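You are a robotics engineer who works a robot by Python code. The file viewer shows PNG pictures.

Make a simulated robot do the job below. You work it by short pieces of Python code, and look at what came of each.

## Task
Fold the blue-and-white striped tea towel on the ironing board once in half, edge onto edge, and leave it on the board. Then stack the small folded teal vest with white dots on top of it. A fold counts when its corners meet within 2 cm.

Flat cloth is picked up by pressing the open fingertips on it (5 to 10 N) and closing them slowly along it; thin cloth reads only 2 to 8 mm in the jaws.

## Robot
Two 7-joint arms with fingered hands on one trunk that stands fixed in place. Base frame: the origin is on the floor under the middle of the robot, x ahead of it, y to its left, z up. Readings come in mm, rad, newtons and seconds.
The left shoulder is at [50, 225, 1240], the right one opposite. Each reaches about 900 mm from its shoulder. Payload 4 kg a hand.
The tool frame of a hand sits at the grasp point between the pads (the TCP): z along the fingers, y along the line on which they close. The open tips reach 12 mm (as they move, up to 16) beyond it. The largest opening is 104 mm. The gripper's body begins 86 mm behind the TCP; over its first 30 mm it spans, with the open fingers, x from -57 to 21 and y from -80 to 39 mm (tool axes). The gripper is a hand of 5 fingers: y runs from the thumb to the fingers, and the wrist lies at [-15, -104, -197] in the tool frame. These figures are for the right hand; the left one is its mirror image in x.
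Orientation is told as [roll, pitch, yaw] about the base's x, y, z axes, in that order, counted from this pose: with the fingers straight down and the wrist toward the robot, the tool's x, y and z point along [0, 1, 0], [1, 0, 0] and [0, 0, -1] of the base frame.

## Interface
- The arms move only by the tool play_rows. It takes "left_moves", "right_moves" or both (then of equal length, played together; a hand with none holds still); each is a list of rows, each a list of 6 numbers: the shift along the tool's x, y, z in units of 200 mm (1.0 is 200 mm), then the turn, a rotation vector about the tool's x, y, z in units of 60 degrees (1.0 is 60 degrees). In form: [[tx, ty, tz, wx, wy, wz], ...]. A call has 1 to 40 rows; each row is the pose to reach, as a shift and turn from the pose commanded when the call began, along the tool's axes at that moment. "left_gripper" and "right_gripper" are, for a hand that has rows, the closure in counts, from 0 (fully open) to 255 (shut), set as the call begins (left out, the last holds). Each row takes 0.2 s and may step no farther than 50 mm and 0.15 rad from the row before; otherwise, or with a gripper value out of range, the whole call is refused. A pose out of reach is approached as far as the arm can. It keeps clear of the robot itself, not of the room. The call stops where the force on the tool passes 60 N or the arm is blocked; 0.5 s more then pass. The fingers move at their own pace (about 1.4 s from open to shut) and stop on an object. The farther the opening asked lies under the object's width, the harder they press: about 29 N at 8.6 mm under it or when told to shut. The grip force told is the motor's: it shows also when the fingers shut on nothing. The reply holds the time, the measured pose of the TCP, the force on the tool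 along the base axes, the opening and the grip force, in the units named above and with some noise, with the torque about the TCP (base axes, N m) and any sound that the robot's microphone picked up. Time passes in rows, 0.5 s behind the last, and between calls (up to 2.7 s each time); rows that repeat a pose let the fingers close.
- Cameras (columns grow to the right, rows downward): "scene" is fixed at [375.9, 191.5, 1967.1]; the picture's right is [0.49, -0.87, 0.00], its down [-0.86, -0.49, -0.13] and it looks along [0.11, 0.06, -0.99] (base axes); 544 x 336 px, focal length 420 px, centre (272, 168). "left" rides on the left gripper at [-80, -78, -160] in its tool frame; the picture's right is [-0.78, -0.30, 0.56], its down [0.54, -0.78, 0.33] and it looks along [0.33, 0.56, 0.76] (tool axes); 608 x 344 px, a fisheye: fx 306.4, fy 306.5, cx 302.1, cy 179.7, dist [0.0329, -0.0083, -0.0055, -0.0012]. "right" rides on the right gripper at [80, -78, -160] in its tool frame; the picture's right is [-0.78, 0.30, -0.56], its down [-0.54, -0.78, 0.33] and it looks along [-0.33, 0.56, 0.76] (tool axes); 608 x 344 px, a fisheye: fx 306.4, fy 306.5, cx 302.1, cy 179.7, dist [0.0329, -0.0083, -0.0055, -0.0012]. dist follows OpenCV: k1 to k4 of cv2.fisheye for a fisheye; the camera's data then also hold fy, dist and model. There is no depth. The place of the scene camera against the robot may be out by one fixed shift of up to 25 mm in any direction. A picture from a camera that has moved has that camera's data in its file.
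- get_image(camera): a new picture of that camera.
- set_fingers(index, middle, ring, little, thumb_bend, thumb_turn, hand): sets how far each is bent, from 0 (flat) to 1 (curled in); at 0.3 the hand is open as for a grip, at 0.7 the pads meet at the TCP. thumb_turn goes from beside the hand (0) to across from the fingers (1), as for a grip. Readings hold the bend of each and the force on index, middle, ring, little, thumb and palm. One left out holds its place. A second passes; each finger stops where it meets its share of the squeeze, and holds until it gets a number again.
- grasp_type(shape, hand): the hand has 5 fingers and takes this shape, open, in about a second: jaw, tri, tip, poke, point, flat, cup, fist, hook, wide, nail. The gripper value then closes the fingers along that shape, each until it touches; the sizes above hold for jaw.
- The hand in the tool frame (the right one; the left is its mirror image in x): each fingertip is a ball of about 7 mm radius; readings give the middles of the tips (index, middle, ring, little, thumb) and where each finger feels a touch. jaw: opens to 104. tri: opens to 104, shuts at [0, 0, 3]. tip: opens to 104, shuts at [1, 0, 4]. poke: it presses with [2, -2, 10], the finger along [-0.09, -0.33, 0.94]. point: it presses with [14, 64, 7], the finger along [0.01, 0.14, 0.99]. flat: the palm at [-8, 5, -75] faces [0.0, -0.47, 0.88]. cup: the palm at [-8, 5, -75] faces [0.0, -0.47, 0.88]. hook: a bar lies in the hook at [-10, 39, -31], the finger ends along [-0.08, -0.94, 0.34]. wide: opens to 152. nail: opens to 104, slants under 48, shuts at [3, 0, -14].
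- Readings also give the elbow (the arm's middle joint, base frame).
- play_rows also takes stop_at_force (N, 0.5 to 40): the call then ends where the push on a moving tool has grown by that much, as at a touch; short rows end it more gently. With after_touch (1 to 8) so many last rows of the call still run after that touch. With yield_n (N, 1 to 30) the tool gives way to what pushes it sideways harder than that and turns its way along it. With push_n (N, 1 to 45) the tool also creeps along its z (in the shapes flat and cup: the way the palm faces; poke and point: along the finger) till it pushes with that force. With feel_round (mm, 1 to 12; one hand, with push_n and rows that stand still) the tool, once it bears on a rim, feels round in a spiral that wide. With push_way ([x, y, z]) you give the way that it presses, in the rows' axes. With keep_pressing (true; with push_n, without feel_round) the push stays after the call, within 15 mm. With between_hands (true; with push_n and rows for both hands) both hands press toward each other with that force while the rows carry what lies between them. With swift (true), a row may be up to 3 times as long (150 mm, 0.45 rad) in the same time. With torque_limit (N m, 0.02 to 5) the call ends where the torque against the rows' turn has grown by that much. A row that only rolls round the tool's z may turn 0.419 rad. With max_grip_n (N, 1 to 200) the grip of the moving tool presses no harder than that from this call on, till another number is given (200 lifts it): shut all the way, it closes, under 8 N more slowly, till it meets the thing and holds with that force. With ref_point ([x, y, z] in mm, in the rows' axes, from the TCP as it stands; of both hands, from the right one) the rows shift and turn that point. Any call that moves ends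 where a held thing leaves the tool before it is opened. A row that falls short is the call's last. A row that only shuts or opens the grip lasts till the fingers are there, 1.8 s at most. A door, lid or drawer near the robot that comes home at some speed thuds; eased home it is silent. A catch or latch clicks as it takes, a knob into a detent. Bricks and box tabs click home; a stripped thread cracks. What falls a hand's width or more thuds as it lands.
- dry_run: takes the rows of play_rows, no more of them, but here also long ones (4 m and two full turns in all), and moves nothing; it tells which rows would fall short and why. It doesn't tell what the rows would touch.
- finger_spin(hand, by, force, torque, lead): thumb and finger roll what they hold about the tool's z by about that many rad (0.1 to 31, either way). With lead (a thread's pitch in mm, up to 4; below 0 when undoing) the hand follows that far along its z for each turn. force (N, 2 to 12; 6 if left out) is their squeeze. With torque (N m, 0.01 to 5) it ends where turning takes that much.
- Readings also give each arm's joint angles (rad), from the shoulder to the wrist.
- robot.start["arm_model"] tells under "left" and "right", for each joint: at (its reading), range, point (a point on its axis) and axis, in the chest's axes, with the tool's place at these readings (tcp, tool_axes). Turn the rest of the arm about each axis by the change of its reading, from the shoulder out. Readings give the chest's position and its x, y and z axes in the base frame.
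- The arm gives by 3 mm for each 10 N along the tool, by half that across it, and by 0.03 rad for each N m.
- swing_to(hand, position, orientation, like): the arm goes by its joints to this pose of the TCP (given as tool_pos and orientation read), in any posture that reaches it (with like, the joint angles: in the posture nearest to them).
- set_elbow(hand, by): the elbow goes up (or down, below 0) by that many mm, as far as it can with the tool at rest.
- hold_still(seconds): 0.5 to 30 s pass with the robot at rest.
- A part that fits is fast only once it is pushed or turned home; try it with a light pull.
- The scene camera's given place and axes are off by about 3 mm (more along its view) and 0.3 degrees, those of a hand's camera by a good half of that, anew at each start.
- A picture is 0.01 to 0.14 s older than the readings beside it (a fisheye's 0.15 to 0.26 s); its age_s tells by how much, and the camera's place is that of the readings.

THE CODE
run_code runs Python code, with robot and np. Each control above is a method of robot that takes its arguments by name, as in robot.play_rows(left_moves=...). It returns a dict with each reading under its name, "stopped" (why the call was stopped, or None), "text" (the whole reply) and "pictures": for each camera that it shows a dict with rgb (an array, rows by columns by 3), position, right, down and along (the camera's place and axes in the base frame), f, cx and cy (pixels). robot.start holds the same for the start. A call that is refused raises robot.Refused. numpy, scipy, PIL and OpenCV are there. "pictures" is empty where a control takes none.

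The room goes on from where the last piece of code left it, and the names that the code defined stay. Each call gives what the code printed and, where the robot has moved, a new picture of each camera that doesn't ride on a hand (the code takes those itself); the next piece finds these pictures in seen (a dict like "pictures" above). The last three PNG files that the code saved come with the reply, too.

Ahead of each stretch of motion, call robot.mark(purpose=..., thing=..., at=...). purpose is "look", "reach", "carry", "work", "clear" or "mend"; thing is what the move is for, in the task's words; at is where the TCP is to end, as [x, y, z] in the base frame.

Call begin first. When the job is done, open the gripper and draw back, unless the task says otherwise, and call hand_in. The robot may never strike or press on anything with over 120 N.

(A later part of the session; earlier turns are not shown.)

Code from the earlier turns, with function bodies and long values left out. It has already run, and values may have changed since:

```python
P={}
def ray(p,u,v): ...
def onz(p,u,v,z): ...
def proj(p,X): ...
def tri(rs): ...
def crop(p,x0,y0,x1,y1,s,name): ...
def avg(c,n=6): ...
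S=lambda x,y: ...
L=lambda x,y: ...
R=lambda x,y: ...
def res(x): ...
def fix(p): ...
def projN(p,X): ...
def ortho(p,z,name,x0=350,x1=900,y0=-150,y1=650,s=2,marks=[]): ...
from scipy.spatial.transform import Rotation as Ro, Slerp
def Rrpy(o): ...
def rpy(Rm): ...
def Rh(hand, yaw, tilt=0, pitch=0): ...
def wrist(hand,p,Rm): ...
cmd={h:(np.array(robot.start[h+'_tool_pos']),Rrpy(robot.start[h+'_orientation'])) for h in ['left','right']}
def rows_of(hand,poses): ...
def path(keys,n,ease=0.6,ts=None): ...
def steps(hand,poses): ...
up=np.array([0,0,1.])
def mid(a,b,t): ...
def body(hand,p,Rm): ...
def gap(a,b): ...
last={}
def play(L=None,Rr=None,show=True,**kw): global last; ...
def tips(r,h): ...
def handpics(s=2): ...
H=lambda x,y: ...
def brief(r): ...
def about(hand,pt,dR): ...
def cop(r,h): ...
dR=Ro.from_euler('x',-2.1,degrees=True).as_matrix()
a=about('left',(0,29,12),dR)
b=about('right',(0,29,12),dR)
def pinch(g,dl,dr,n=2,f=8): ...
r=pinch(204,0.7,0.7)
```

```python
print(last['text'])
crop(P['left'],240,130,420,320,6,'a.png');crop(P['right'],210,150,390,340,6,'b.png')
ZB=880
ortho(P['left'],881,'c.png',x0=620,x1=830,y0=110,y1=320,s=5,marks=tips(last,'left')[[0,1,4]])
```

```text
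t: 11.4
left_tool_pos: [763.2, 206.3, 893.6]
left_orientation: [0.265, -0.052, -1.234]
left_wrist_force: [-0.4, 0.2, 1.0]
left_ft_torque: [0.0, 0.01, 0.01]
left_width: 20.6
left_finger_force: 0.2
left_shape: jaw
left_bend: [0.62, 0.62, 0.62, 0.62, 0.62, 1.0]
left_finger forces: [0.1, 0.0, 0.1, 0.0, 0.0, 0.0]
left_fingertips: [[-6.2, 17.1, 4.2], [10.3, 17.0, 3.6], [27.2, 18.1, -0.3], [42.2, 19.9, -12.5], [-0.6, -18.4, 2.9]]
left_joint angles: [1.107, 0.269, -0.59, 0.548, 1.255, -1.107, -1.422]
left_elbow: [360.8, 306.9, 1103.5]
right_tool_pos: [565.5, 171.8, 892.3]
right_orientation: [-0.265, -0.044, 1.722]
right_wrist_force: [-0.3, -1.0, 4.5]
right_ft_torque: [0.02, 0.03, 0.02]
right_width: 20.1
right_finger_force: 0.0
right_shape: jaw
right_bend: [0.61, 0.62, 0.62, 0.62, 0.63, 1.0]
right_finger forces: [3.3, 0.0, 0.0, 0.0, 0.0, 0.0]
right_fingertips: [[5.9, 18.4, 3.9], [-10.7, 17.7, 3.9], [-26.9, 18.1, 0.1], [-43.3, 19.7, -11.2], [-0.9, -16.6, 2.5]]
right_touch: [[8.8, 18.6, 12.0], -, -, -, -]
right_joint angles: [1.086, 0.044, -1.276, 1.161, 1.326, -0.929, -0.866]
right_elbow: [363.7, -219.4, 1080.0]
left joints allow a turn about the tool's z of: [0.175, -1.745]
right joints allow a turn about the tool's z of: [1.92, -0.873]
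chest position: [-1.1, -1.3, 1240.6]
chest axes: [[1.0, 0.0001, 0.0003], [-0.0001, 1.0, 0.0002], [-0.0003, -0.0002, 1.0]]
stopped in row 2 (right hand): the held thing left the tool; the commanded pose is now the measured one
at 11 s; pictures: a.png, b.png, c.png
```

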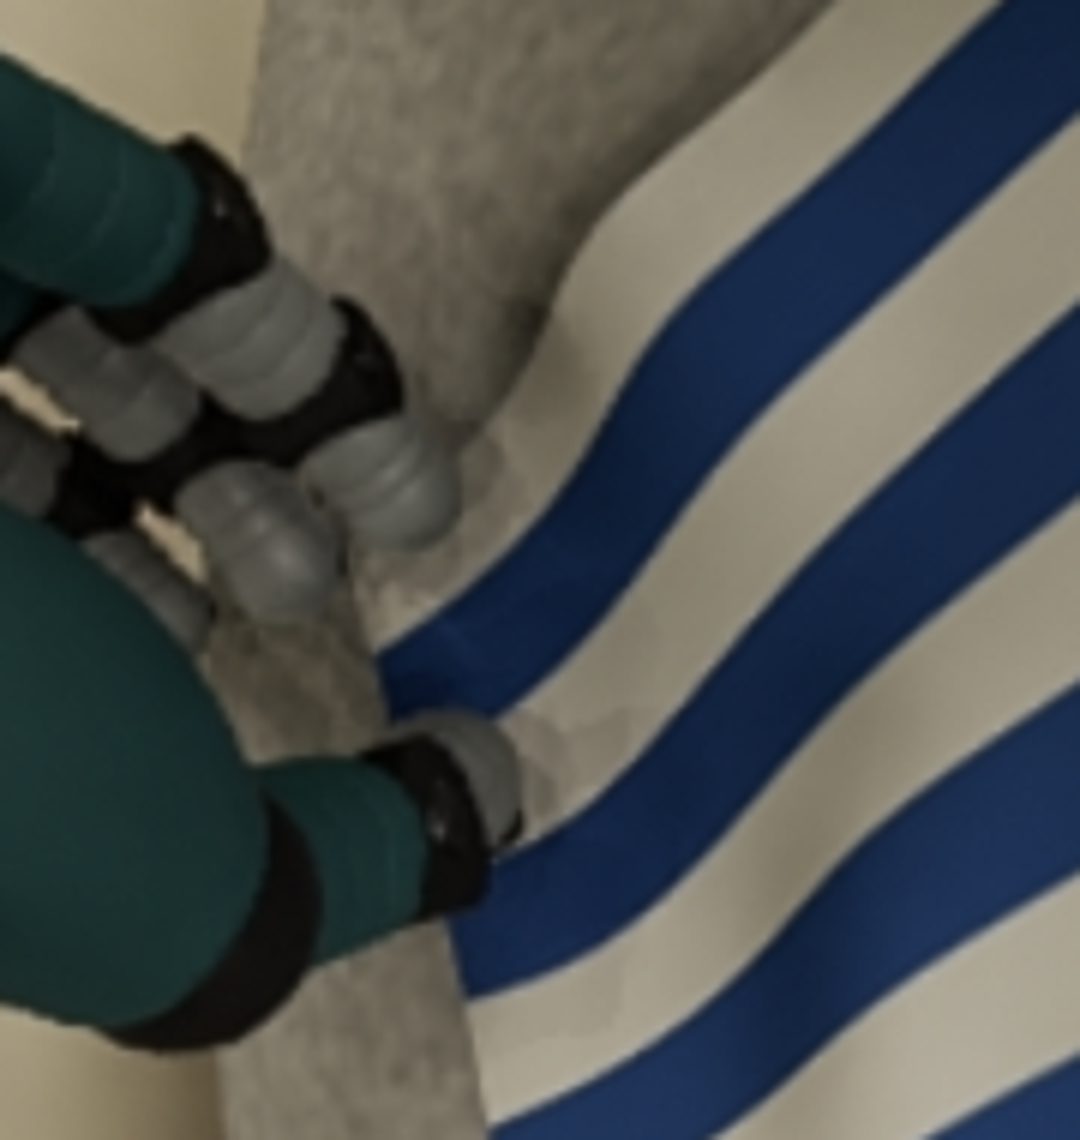

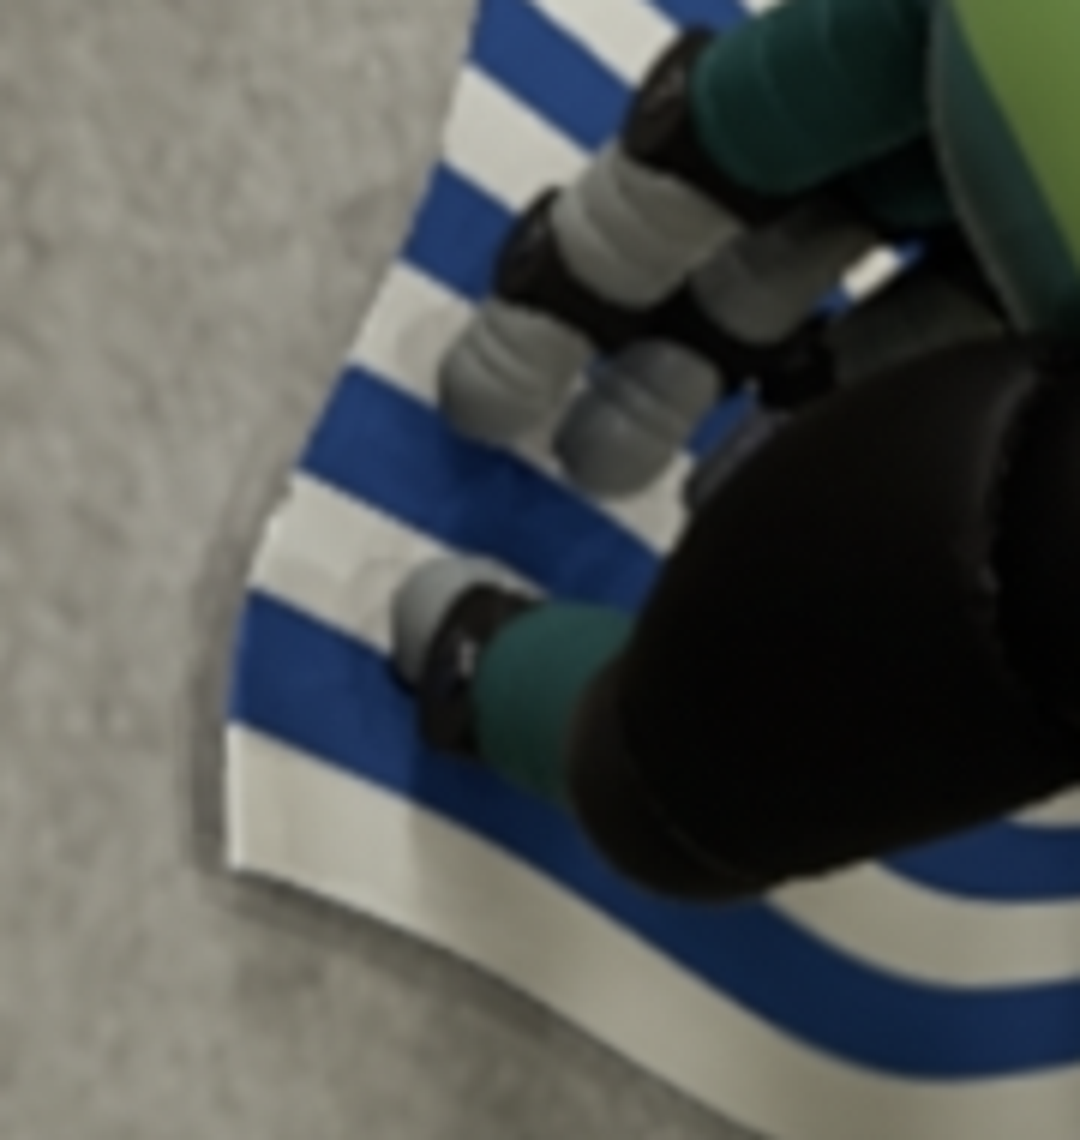

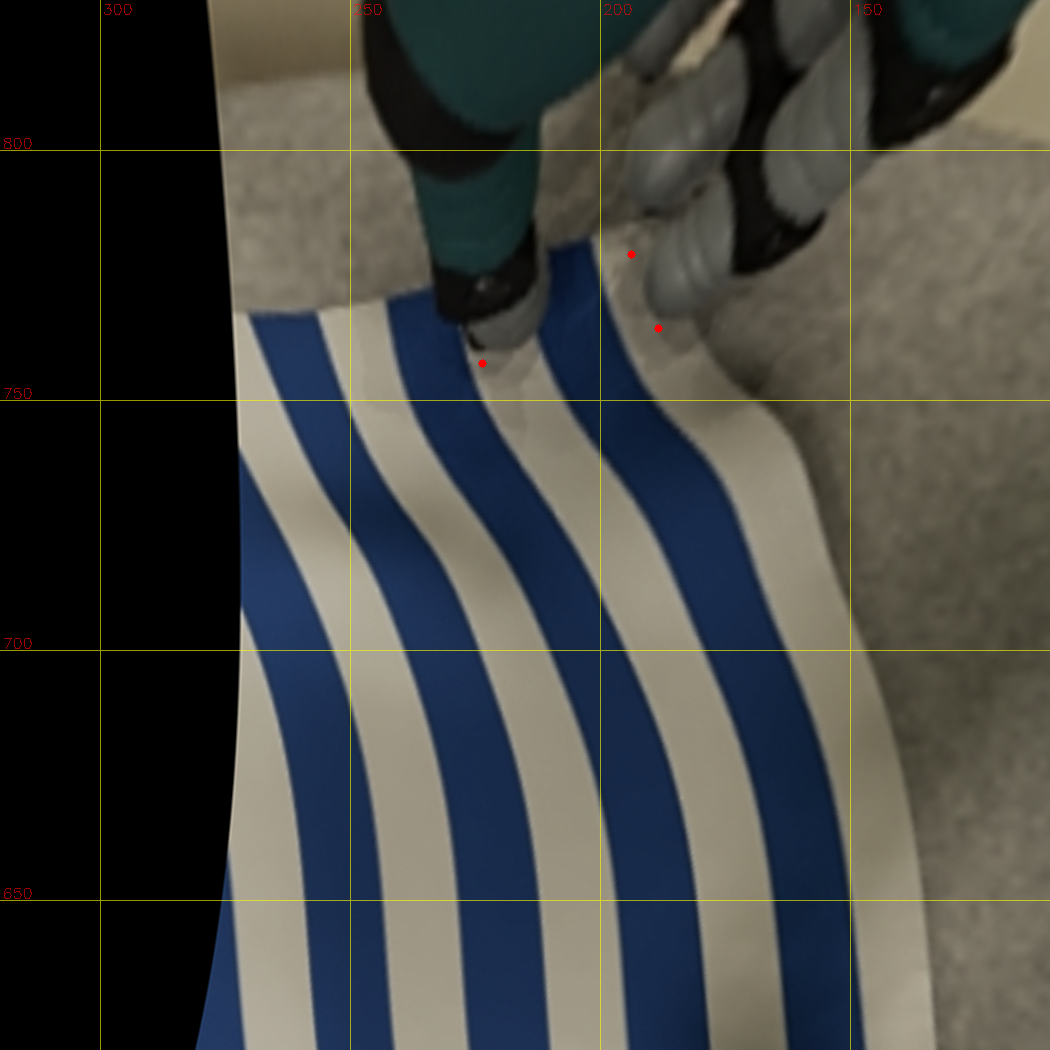

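```python
e=onz(P['right'],210+232/6-.5,150+862/6-.5,887);e2=onz(P['right'],210+450/6-.5,150+960/6-.5,884);print('NR now',e,e2)
RL=Rh('left',-70,15,1.4);RR=Rh('right',98,14,1.3)
idxL=np.array([768,171.5]); pL=np.r_[idxL-(RL@np.array([-6,38,4]))[:2],899]
thR=np.array([571,116.]); pR=np.r_[thR-(RR@np.array([0,-38,3]))[:2],900]
print(pL,pR,wrist('left',pL,RL),gap((pL,RL),(pR,RR)))
robot.mark(purpose='mend',thing='striped tea towel (pinch the right corners anew, wider)',at=list(pL))
r=play([(cmd['left'][0]+6*up,cmd['left'][1])],[(cmd['right'][0]+7*up,cmd['right'][1])],show=False)
r=play(path([cmd['left'],(pL,RL)],3),path([cmd['right'],(pR,RR)],3),left_gripper=105,right_gripper=105,show=False);brief(r)
handpics();print(tips(r,'left'),tips(r,'right'))
ortho(P['left'],881,'a.png',x0=660,x1=830,y0=110,y1=300,s=5,marks=tips(last,'left')[[0,1,4]])
ortho(P['right'],883,'b.png',x0=490,x1=660,y0=80,y1=270,s=5,marks=tips(last,'right')[[0,1,4]])
```

```text
NR now [556.65686599 126.22156268 887.        ] [589.33577221 133.98172777 884.        ]
[759.6729803  208.99989738 899.        ] [564.79720256 153.42309357 900.        ] (array([ 689.,  299., 1091.]), 660) 47
t 13.2 stopped None
left [761.3, 210.2, 897.8] [0.262, -0.028, -1.228] F [0.0, 0.5, -0.8] w 61.7 grip 0.0 [0.1, 0.0, 0.1, 0.1, 0.0, 0.0]
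right [564.3, 153.4, 898.0] [-0.24, -0.021, 1.712] F [-0.6, 0.5, 0.0] w 61.2 grip 0.0 [0.0, 0.1, 0.1, 0.0, 0.0, 0.0]
[[769.  174.3 893.3]
 [785.2 177.9 897.9]
 [798.7 182.4 905.9]
 [809.5 185.6 921.6]
 [749.5 246.6 893.7]] [[553.6 189.1 893.8]
 [570.3 192.7 897.8]
 [585.1 194.3 904.1]
 [595.9 199.2 920.5]
 [570.3 115.8 894.7]]
at 13 s; pictures: scene, right.png, a.png, b.png
```

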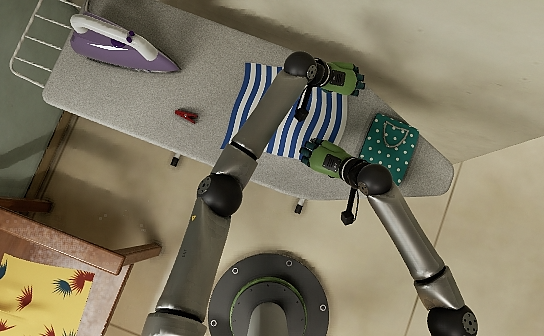

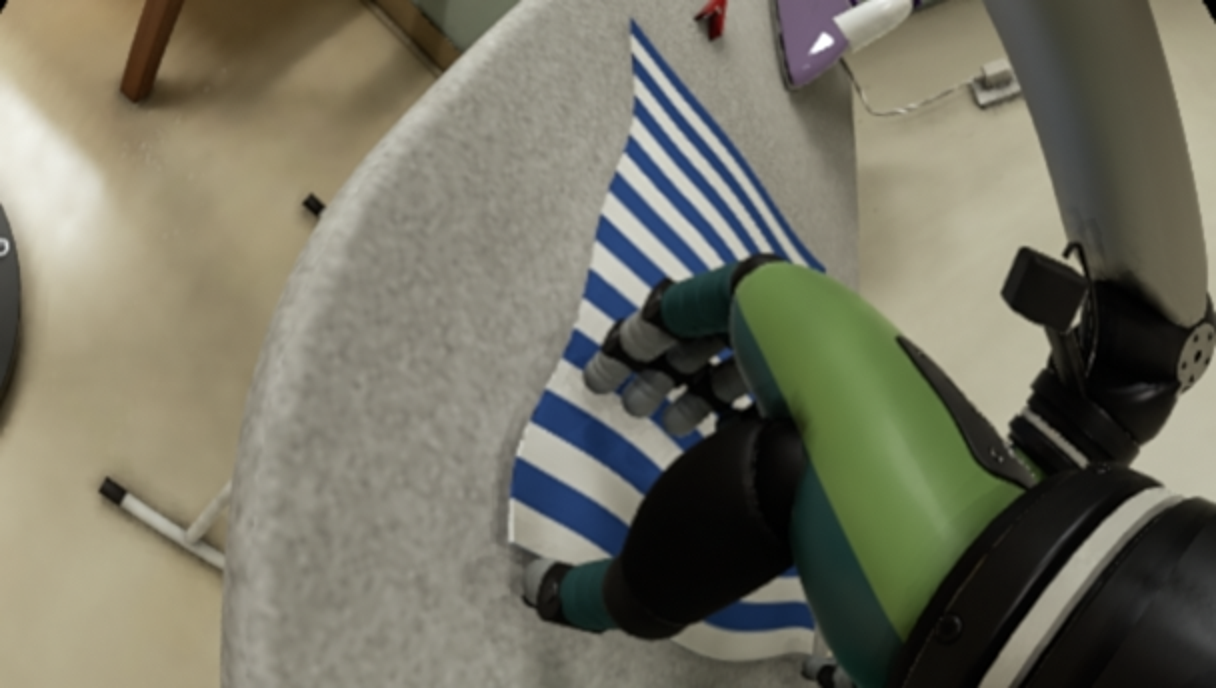

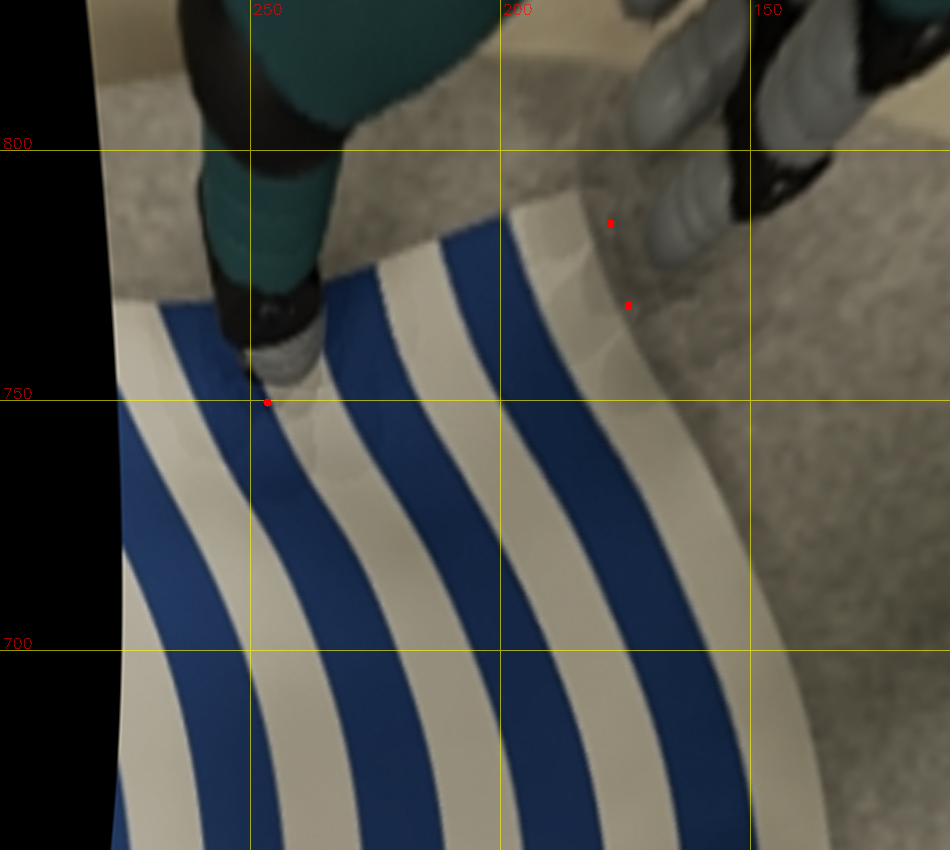

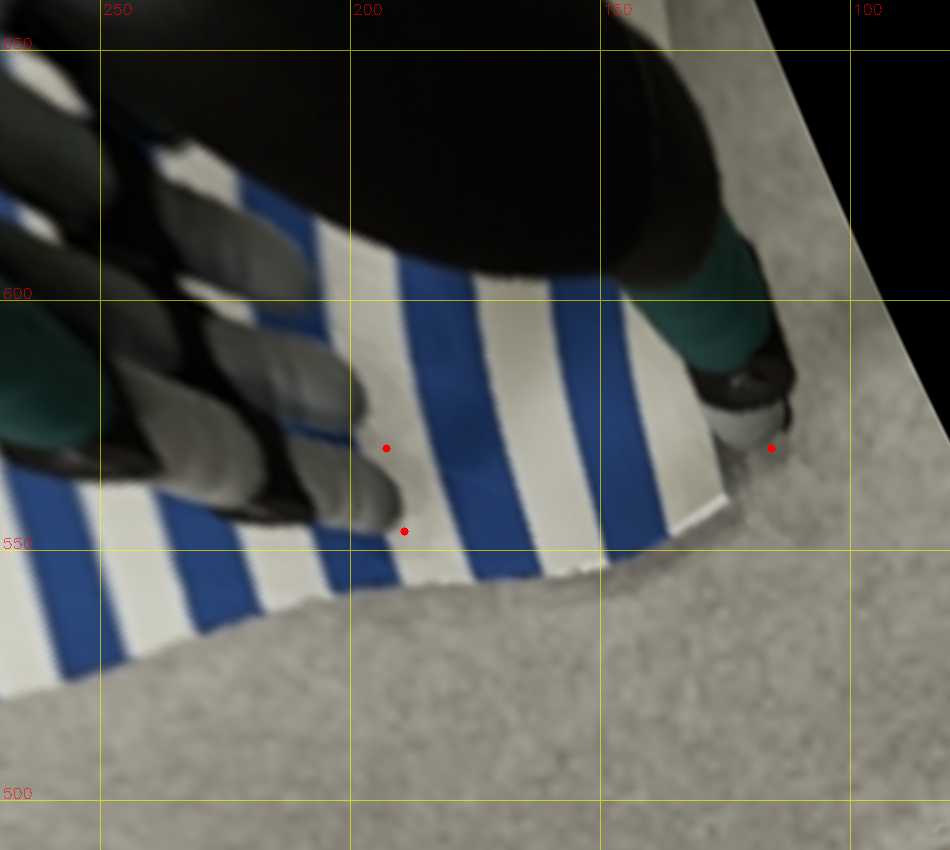

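```python
a=(cmd['left'][0]+[1,-6,-4],cmd['left'][1]);b=(cmd['right'][0]+[3,2,-5],cmd['right'][1])
robot.mark(purpose='mend',thing='striped tea towel (pinch the right corners anew, wider)',at=[761,203,892])
r=play([a]*6,[b]*6,push_n=9,show=False);brief(r);print(cop(r,'left'),cop(r,'right'));print(tips(r,'left')[[0,4]],tips(r,'right')[[0,4]],r.get('left_touch'),r.get('right_touch'))
handpics()
crop(P['left'],240,130,420,320,5,'a.png');crop(P['right'],210,150,390,340,5,'b.png')
```

```text
t 14.9 stopped None
left [764.3, 202.3, 891.8] [0.266, -0.029, -1.226] F [-0.3, -0.2, 8.9] w 48.6 grip 1.4 [3.5, 0.0, 0.0, 0.0, 4.5, 0.0]
right [568.3, 156.4, 893.3] [-0.241, -0.019, 1.71] F [-2.1, -1.1, 7.7] w 61.3 grip 0.1 [2.5, 0.0, 0.0, 0.0, 6.0, 0.0]
[-7.  -5.5] [  7.3 -19.4]
[[770.6 170.2 887.7]
 [755.8 234.2 888.4]] [[558.2 193.3 888. ]
 [575.  117.9 888.9]] [[-10.0, 33.9, 12.2], None, None, None, [-2.1, -36.5, 11.5]] [[8.6, 40.8, 12.7], None, None, None, [3.6, -44.6, 10.8]]
at 15 s; pictures: scene, right.png, a.png, b.png
```

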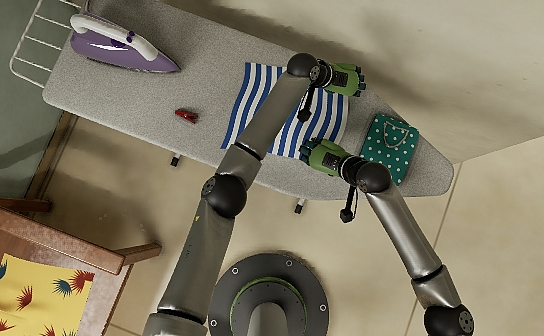

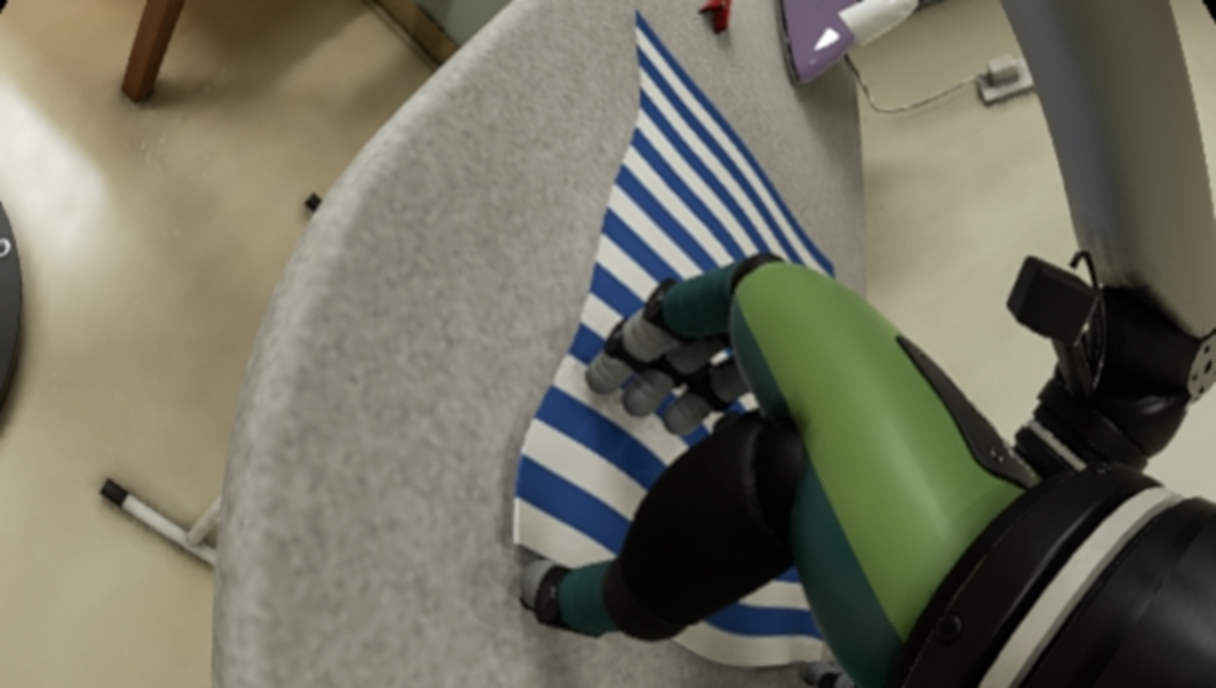

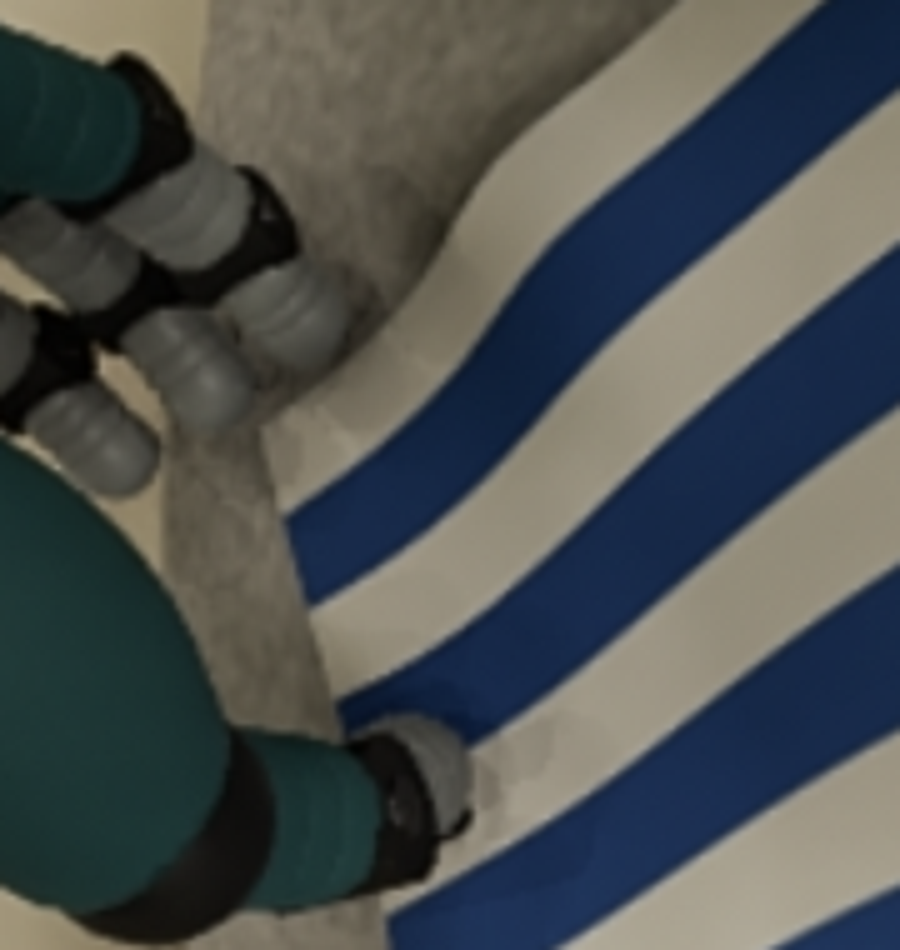

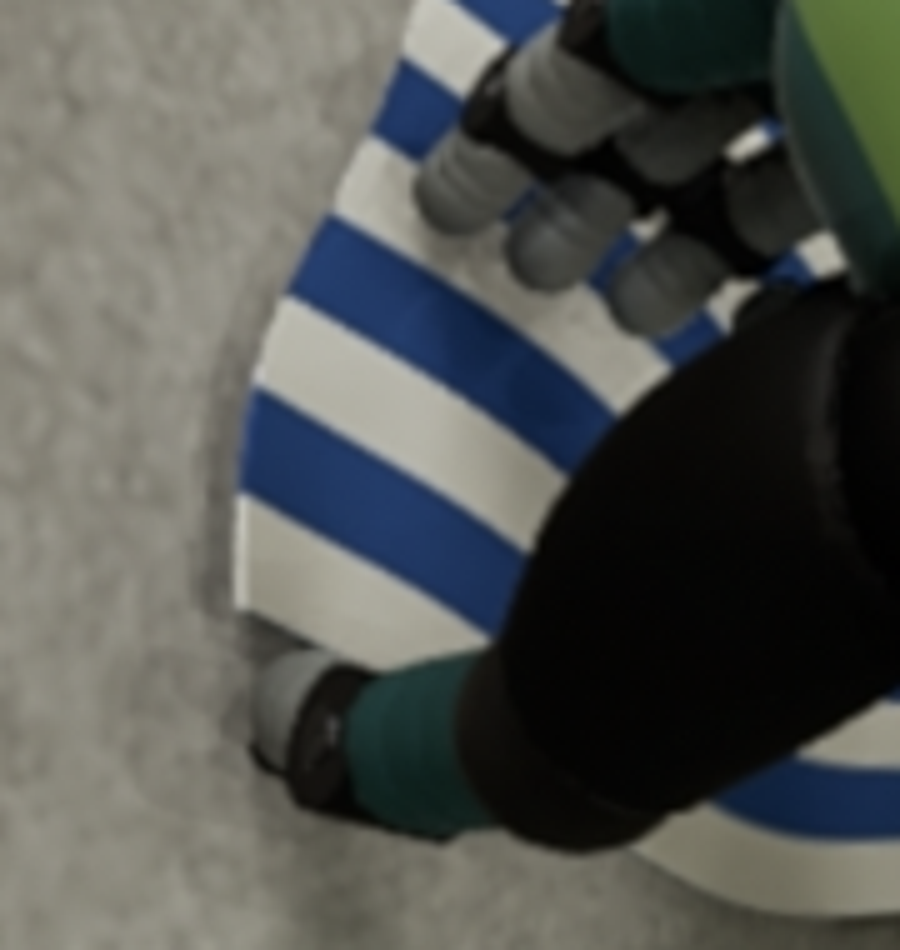

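```python
robot.mark(purpose='mend',thing='striped tea towel (pinch the right corners anew, wider)',at=[764,202,892])
Z=[[0]*6]
def still(n,**kw):
    global last
    r=robot.play_rows(left_moves=Z*n,right_moves=Z*n,**kw);last=r
    for h in ['left','right']: cmd[h]=(np.array(r[h+'_tool_pos']),Rrpy(r[h+'_orientation']))
    brief(r);print(cop(r,'left'),cop(r,'right'),r.get('left_touch'),r.get('right_touch'));return r
r=still(2,push_n=9,left_gripper=180,right_gripper=175)
def close_ups():
    handpics();crop(P['left'],240,130,420,320,5,'a.png');crop(P['right'],210,150,390,340,5,'b.png')
close_ups()
```

```text
t 16.0 stopped stopped in row 2 (left hand): the held thing left the tool; the commanded pose is now the measured one
left [764.2, 203.3, 892.0] [0.263, -0.037, -1.227] F [-0.8, 1.7, 6.7] w 28.3 grip 0.1 [6.5, 0.0, 0.1, 0.0, 0.0, 0.0]
right [568.8, 157.7, 892.6] [-0.246, -0.028, 1.714] F [-0.5, -0.7, 0.2] w 35.2 grip 2.8 [0.0, 0.0, 0.1, 0.0, 0.1, 0.0]
  > stopped in row 2 (left hand): the held thing left the tool; the commanded pose is now the measured one
[-7.  20.4] [-52.7  78. ] [[-9.2, 23.2, 12.8], None, None, None, None] None
at 16 s; pictures: scene, right.png, a.png, b.png
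```

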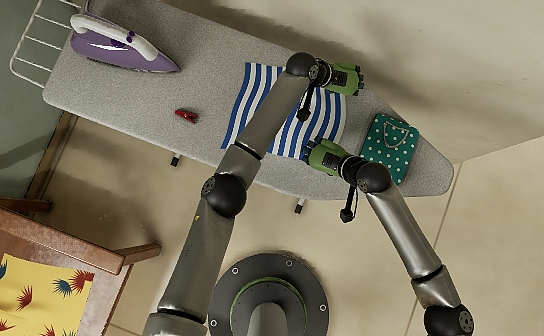

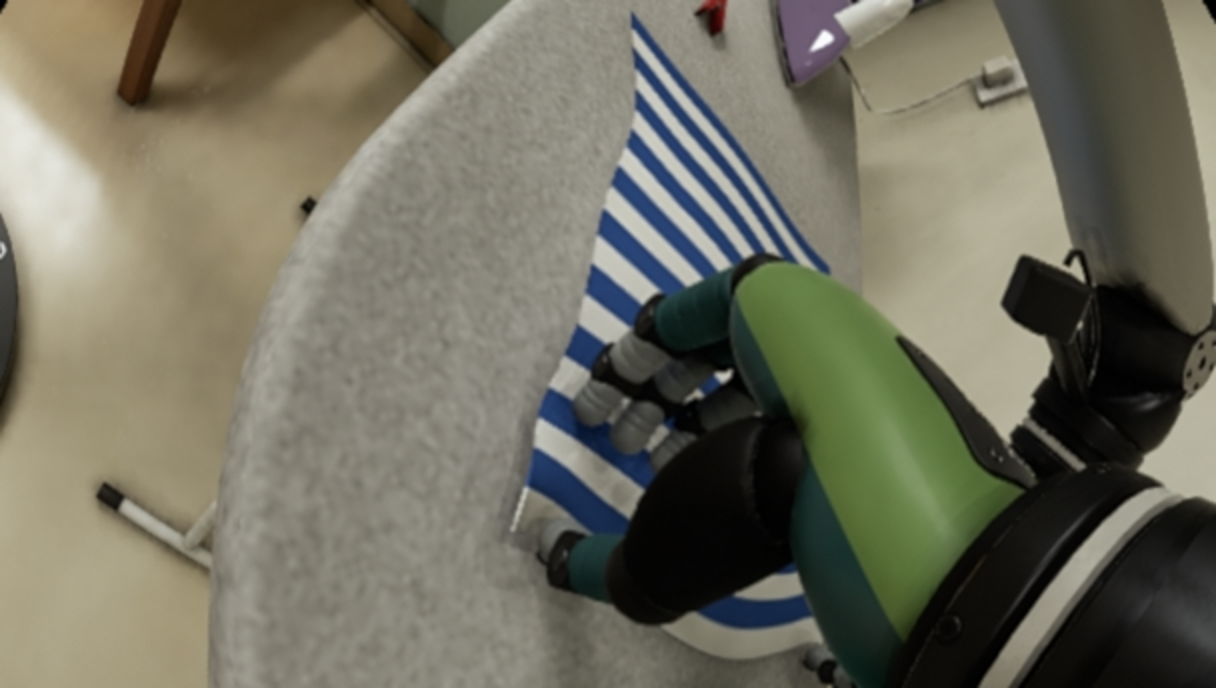

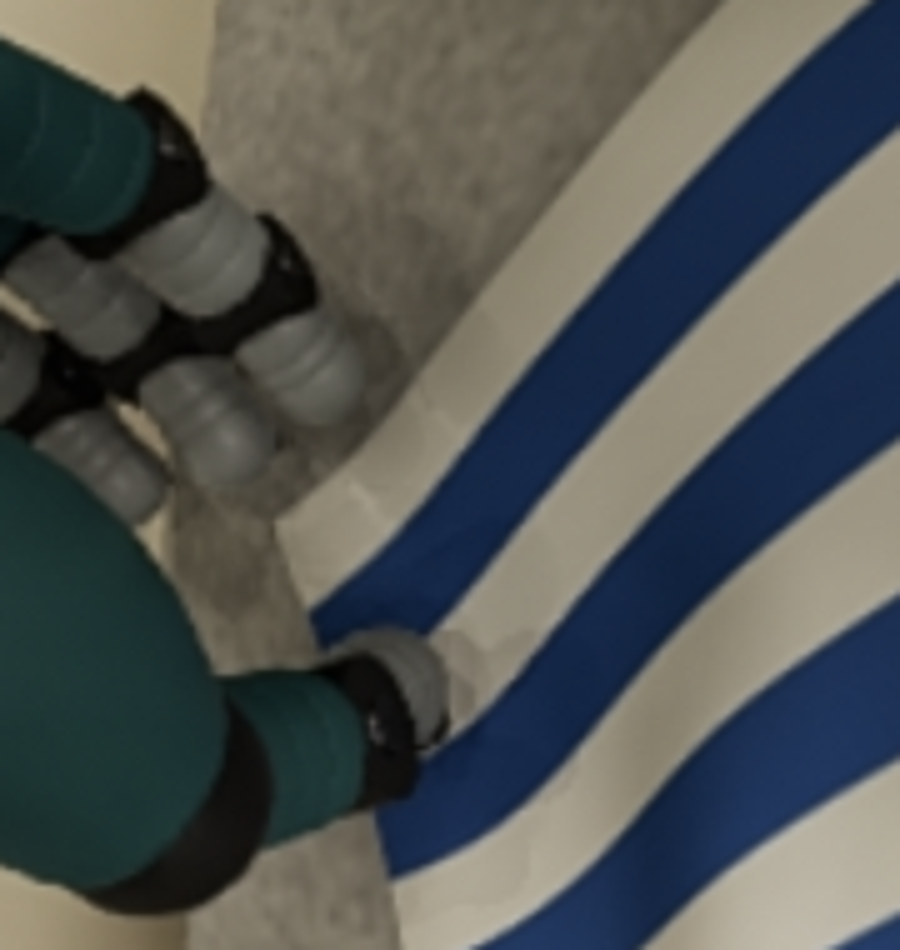

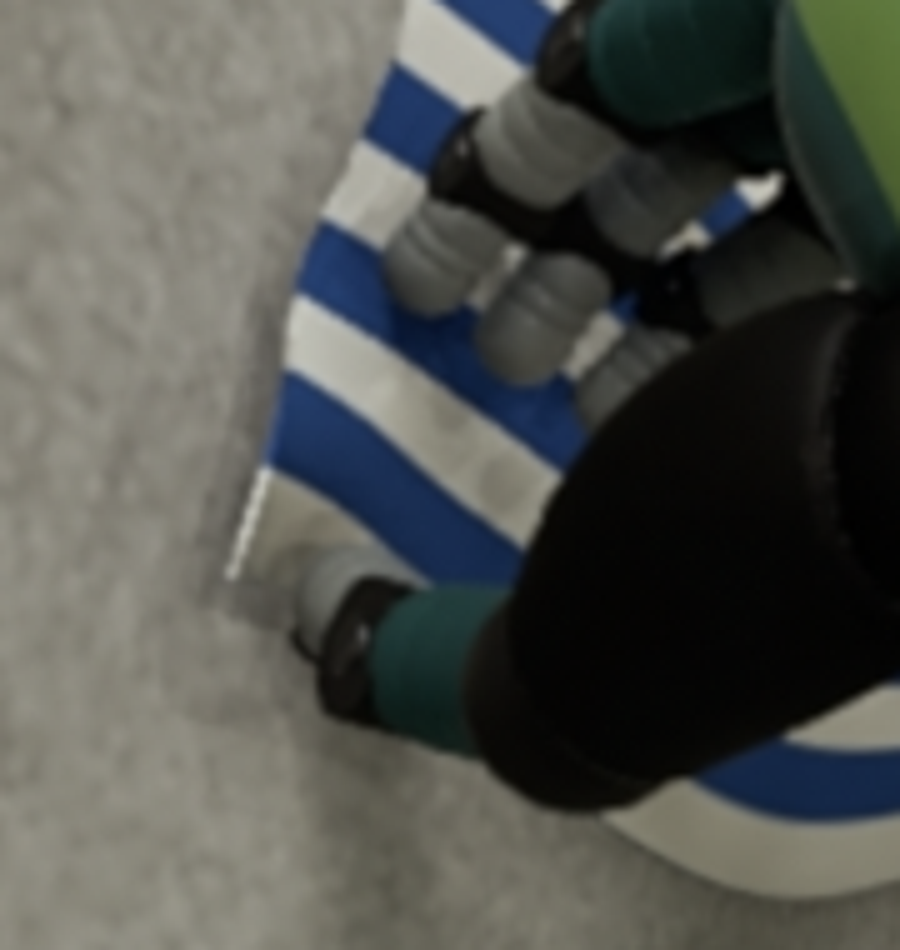

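```python
RL=Rh('left',-42,2,0.2);pL=np.array([758.5,213,901.])
for tr in [14,8,5,2]: print(tr,gap((pL-8*up,RL),(cmd['right'][0],Rh('right',98,tr,.5))))
print(wrist('left',pL-8*up,RL))
ps=path([cmd['left'],((762,207,903),mid(cmd['left'][1],RL,.3)),(pL,RL)],6,ts=[0,.35,1]);print(steps('left',ps))
d=robot.dry_run(left_moves=rows_of('left',ps));print(d['text'].split('left fingertips')[0])
if 'every row' in d['text']:
    robot.mark(purpose='mend',thing='striped tea towel (pinch the far right corner anew, hand upright)',at=list(pL))
    r=play(ps,None,left_gripper=71,show=False);brief(r)
    handpics();print(tips(r,'left'))
    ortho(P['left'],881,'a.png',x0=660,x1=830,y0=110,y1=300,s=5,marks=tips(last,'left')[[0,1,2,4]])
```

```text
14 43
8 36
5 34
2 32
(array([ 686.,  289., 1090.]), 657)
(np.float64(6.0), 0.123)
every row is in reach

t 17.9 stopped None
left [759.6, 212.2, 897.7] [0.04, 0.005, -0.734] F [-0.3, 0.3, -0.3] w 75.9 grip 0.0 [0.0, 0.1, 0.1, 0.0, 0.1, 0.0]
right [569.6, 158.3, 892.6] [-0.246, -0.028, 1.714] F [-0.1, -0.9, 0.9] w 23.5 grip 0.4 [0.0, 0.1, 0.0, 0.0, 0.0, 0.1]
[[788.6 178.1 893. ]
 [799.6 190.9 893.9]
 [811.2 202.  898.3]
 [820.8 212.1 912.6]
 [725.6 243.6 894.8]]
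at 18 s; pictures: scene, left.png, right.png, a.png
```

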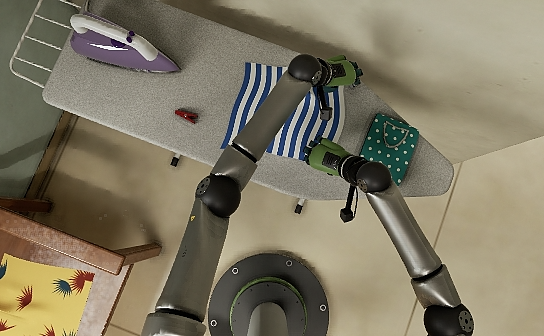

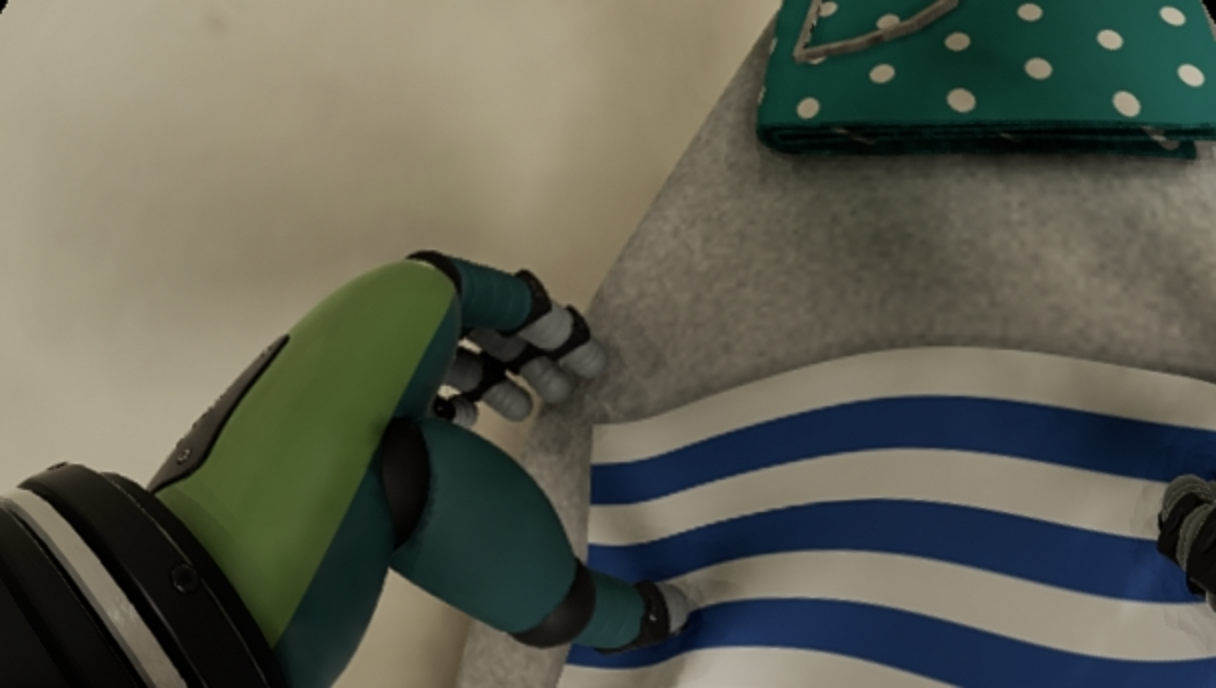

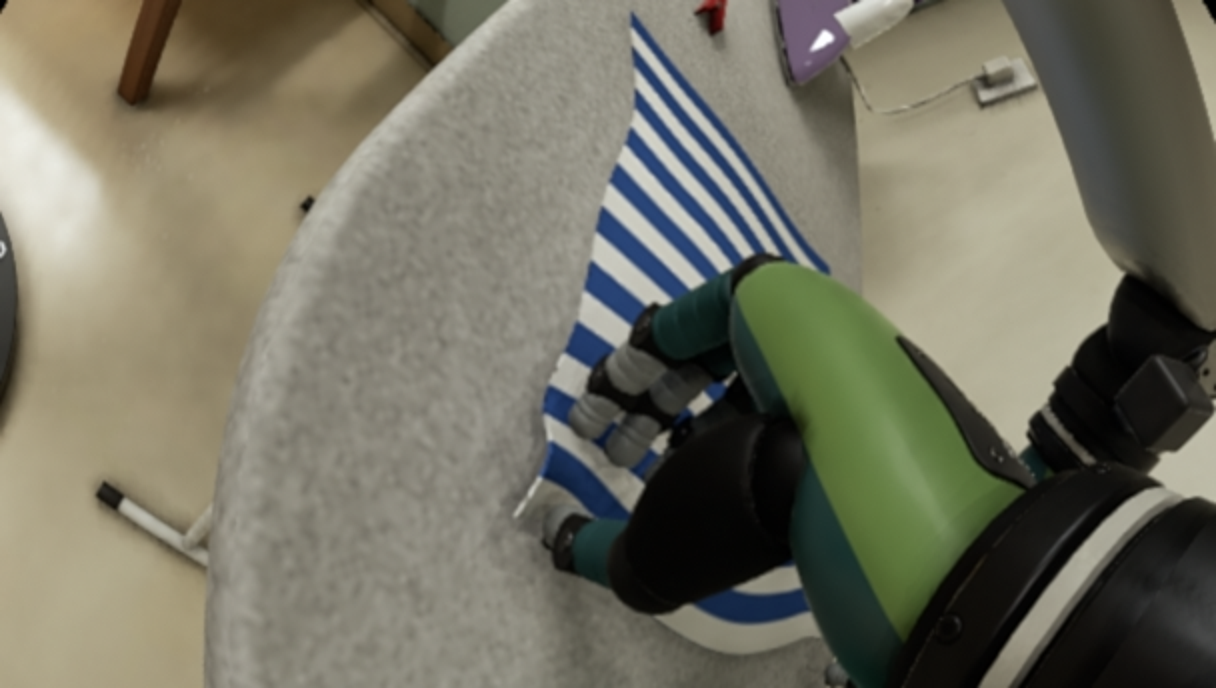

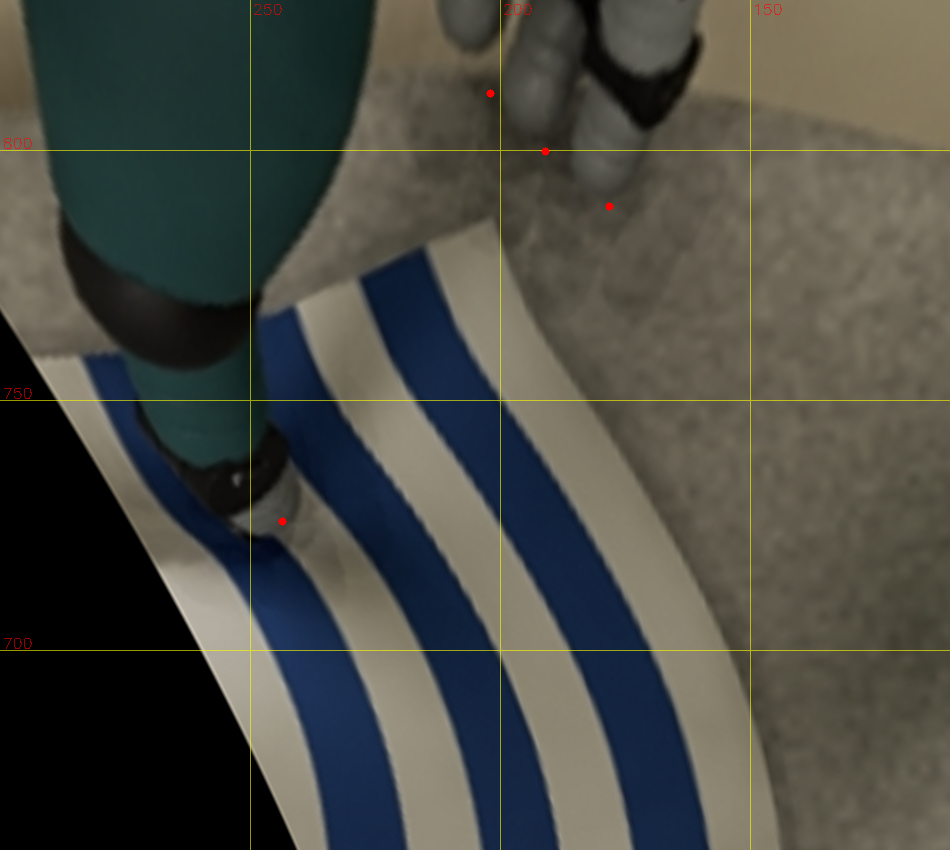

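```python
a=(cmd['left'][0]+[-3,10,-6],cmd['left'][1])
p,Rm=cmd['right'];R2=Rh('right',98,5,1.0);pt=np.array([3,0,12.]);b=(p+Rm@pt-R2@pt,R2)
robot.mark(purpose='mend',thing='striped tea towel (pinch the far right corner anew, hand upright)',at=[757,222,892])
r=play(path([cmd['left'],a],2)+[a]*4,path([cmd['right'],b],3)+[b]*3,push_n=8,show=False);brief(r);print(cop(r,'left'),cop(r,'right'),r.get('left_touch'),r.get('right_touch'))
close_ups()
```

```text
t 19.6 stopped None
left [756.9, 220.0, 890.6] [0.04, -0.005, -0.733] F [-0.1, -2.7, 8.2] w 74.1 grip 0.1 [1.9, 1.2, 0.0, 0.0, 0.0, 0.0]
right [573.2, 159.4, 891.3] [-0.085, -0.019, 1.712] F [-0.5, 0.6, 6.5] w 23.8 grip 0.9 [0.0, 0.0, 0.0, 0.0, 3.1, 0.1]
[-1.6 -5.6] [ 7.7 -9.5] [[-9.3, 48.5, 11.6], [7.2, 46.3, 12.3], None, None, None] [None, None, None, None, [4.2, -23.4, 11.7]]
at 20 s; pictures: scene, right.png, a.png, b.png
```

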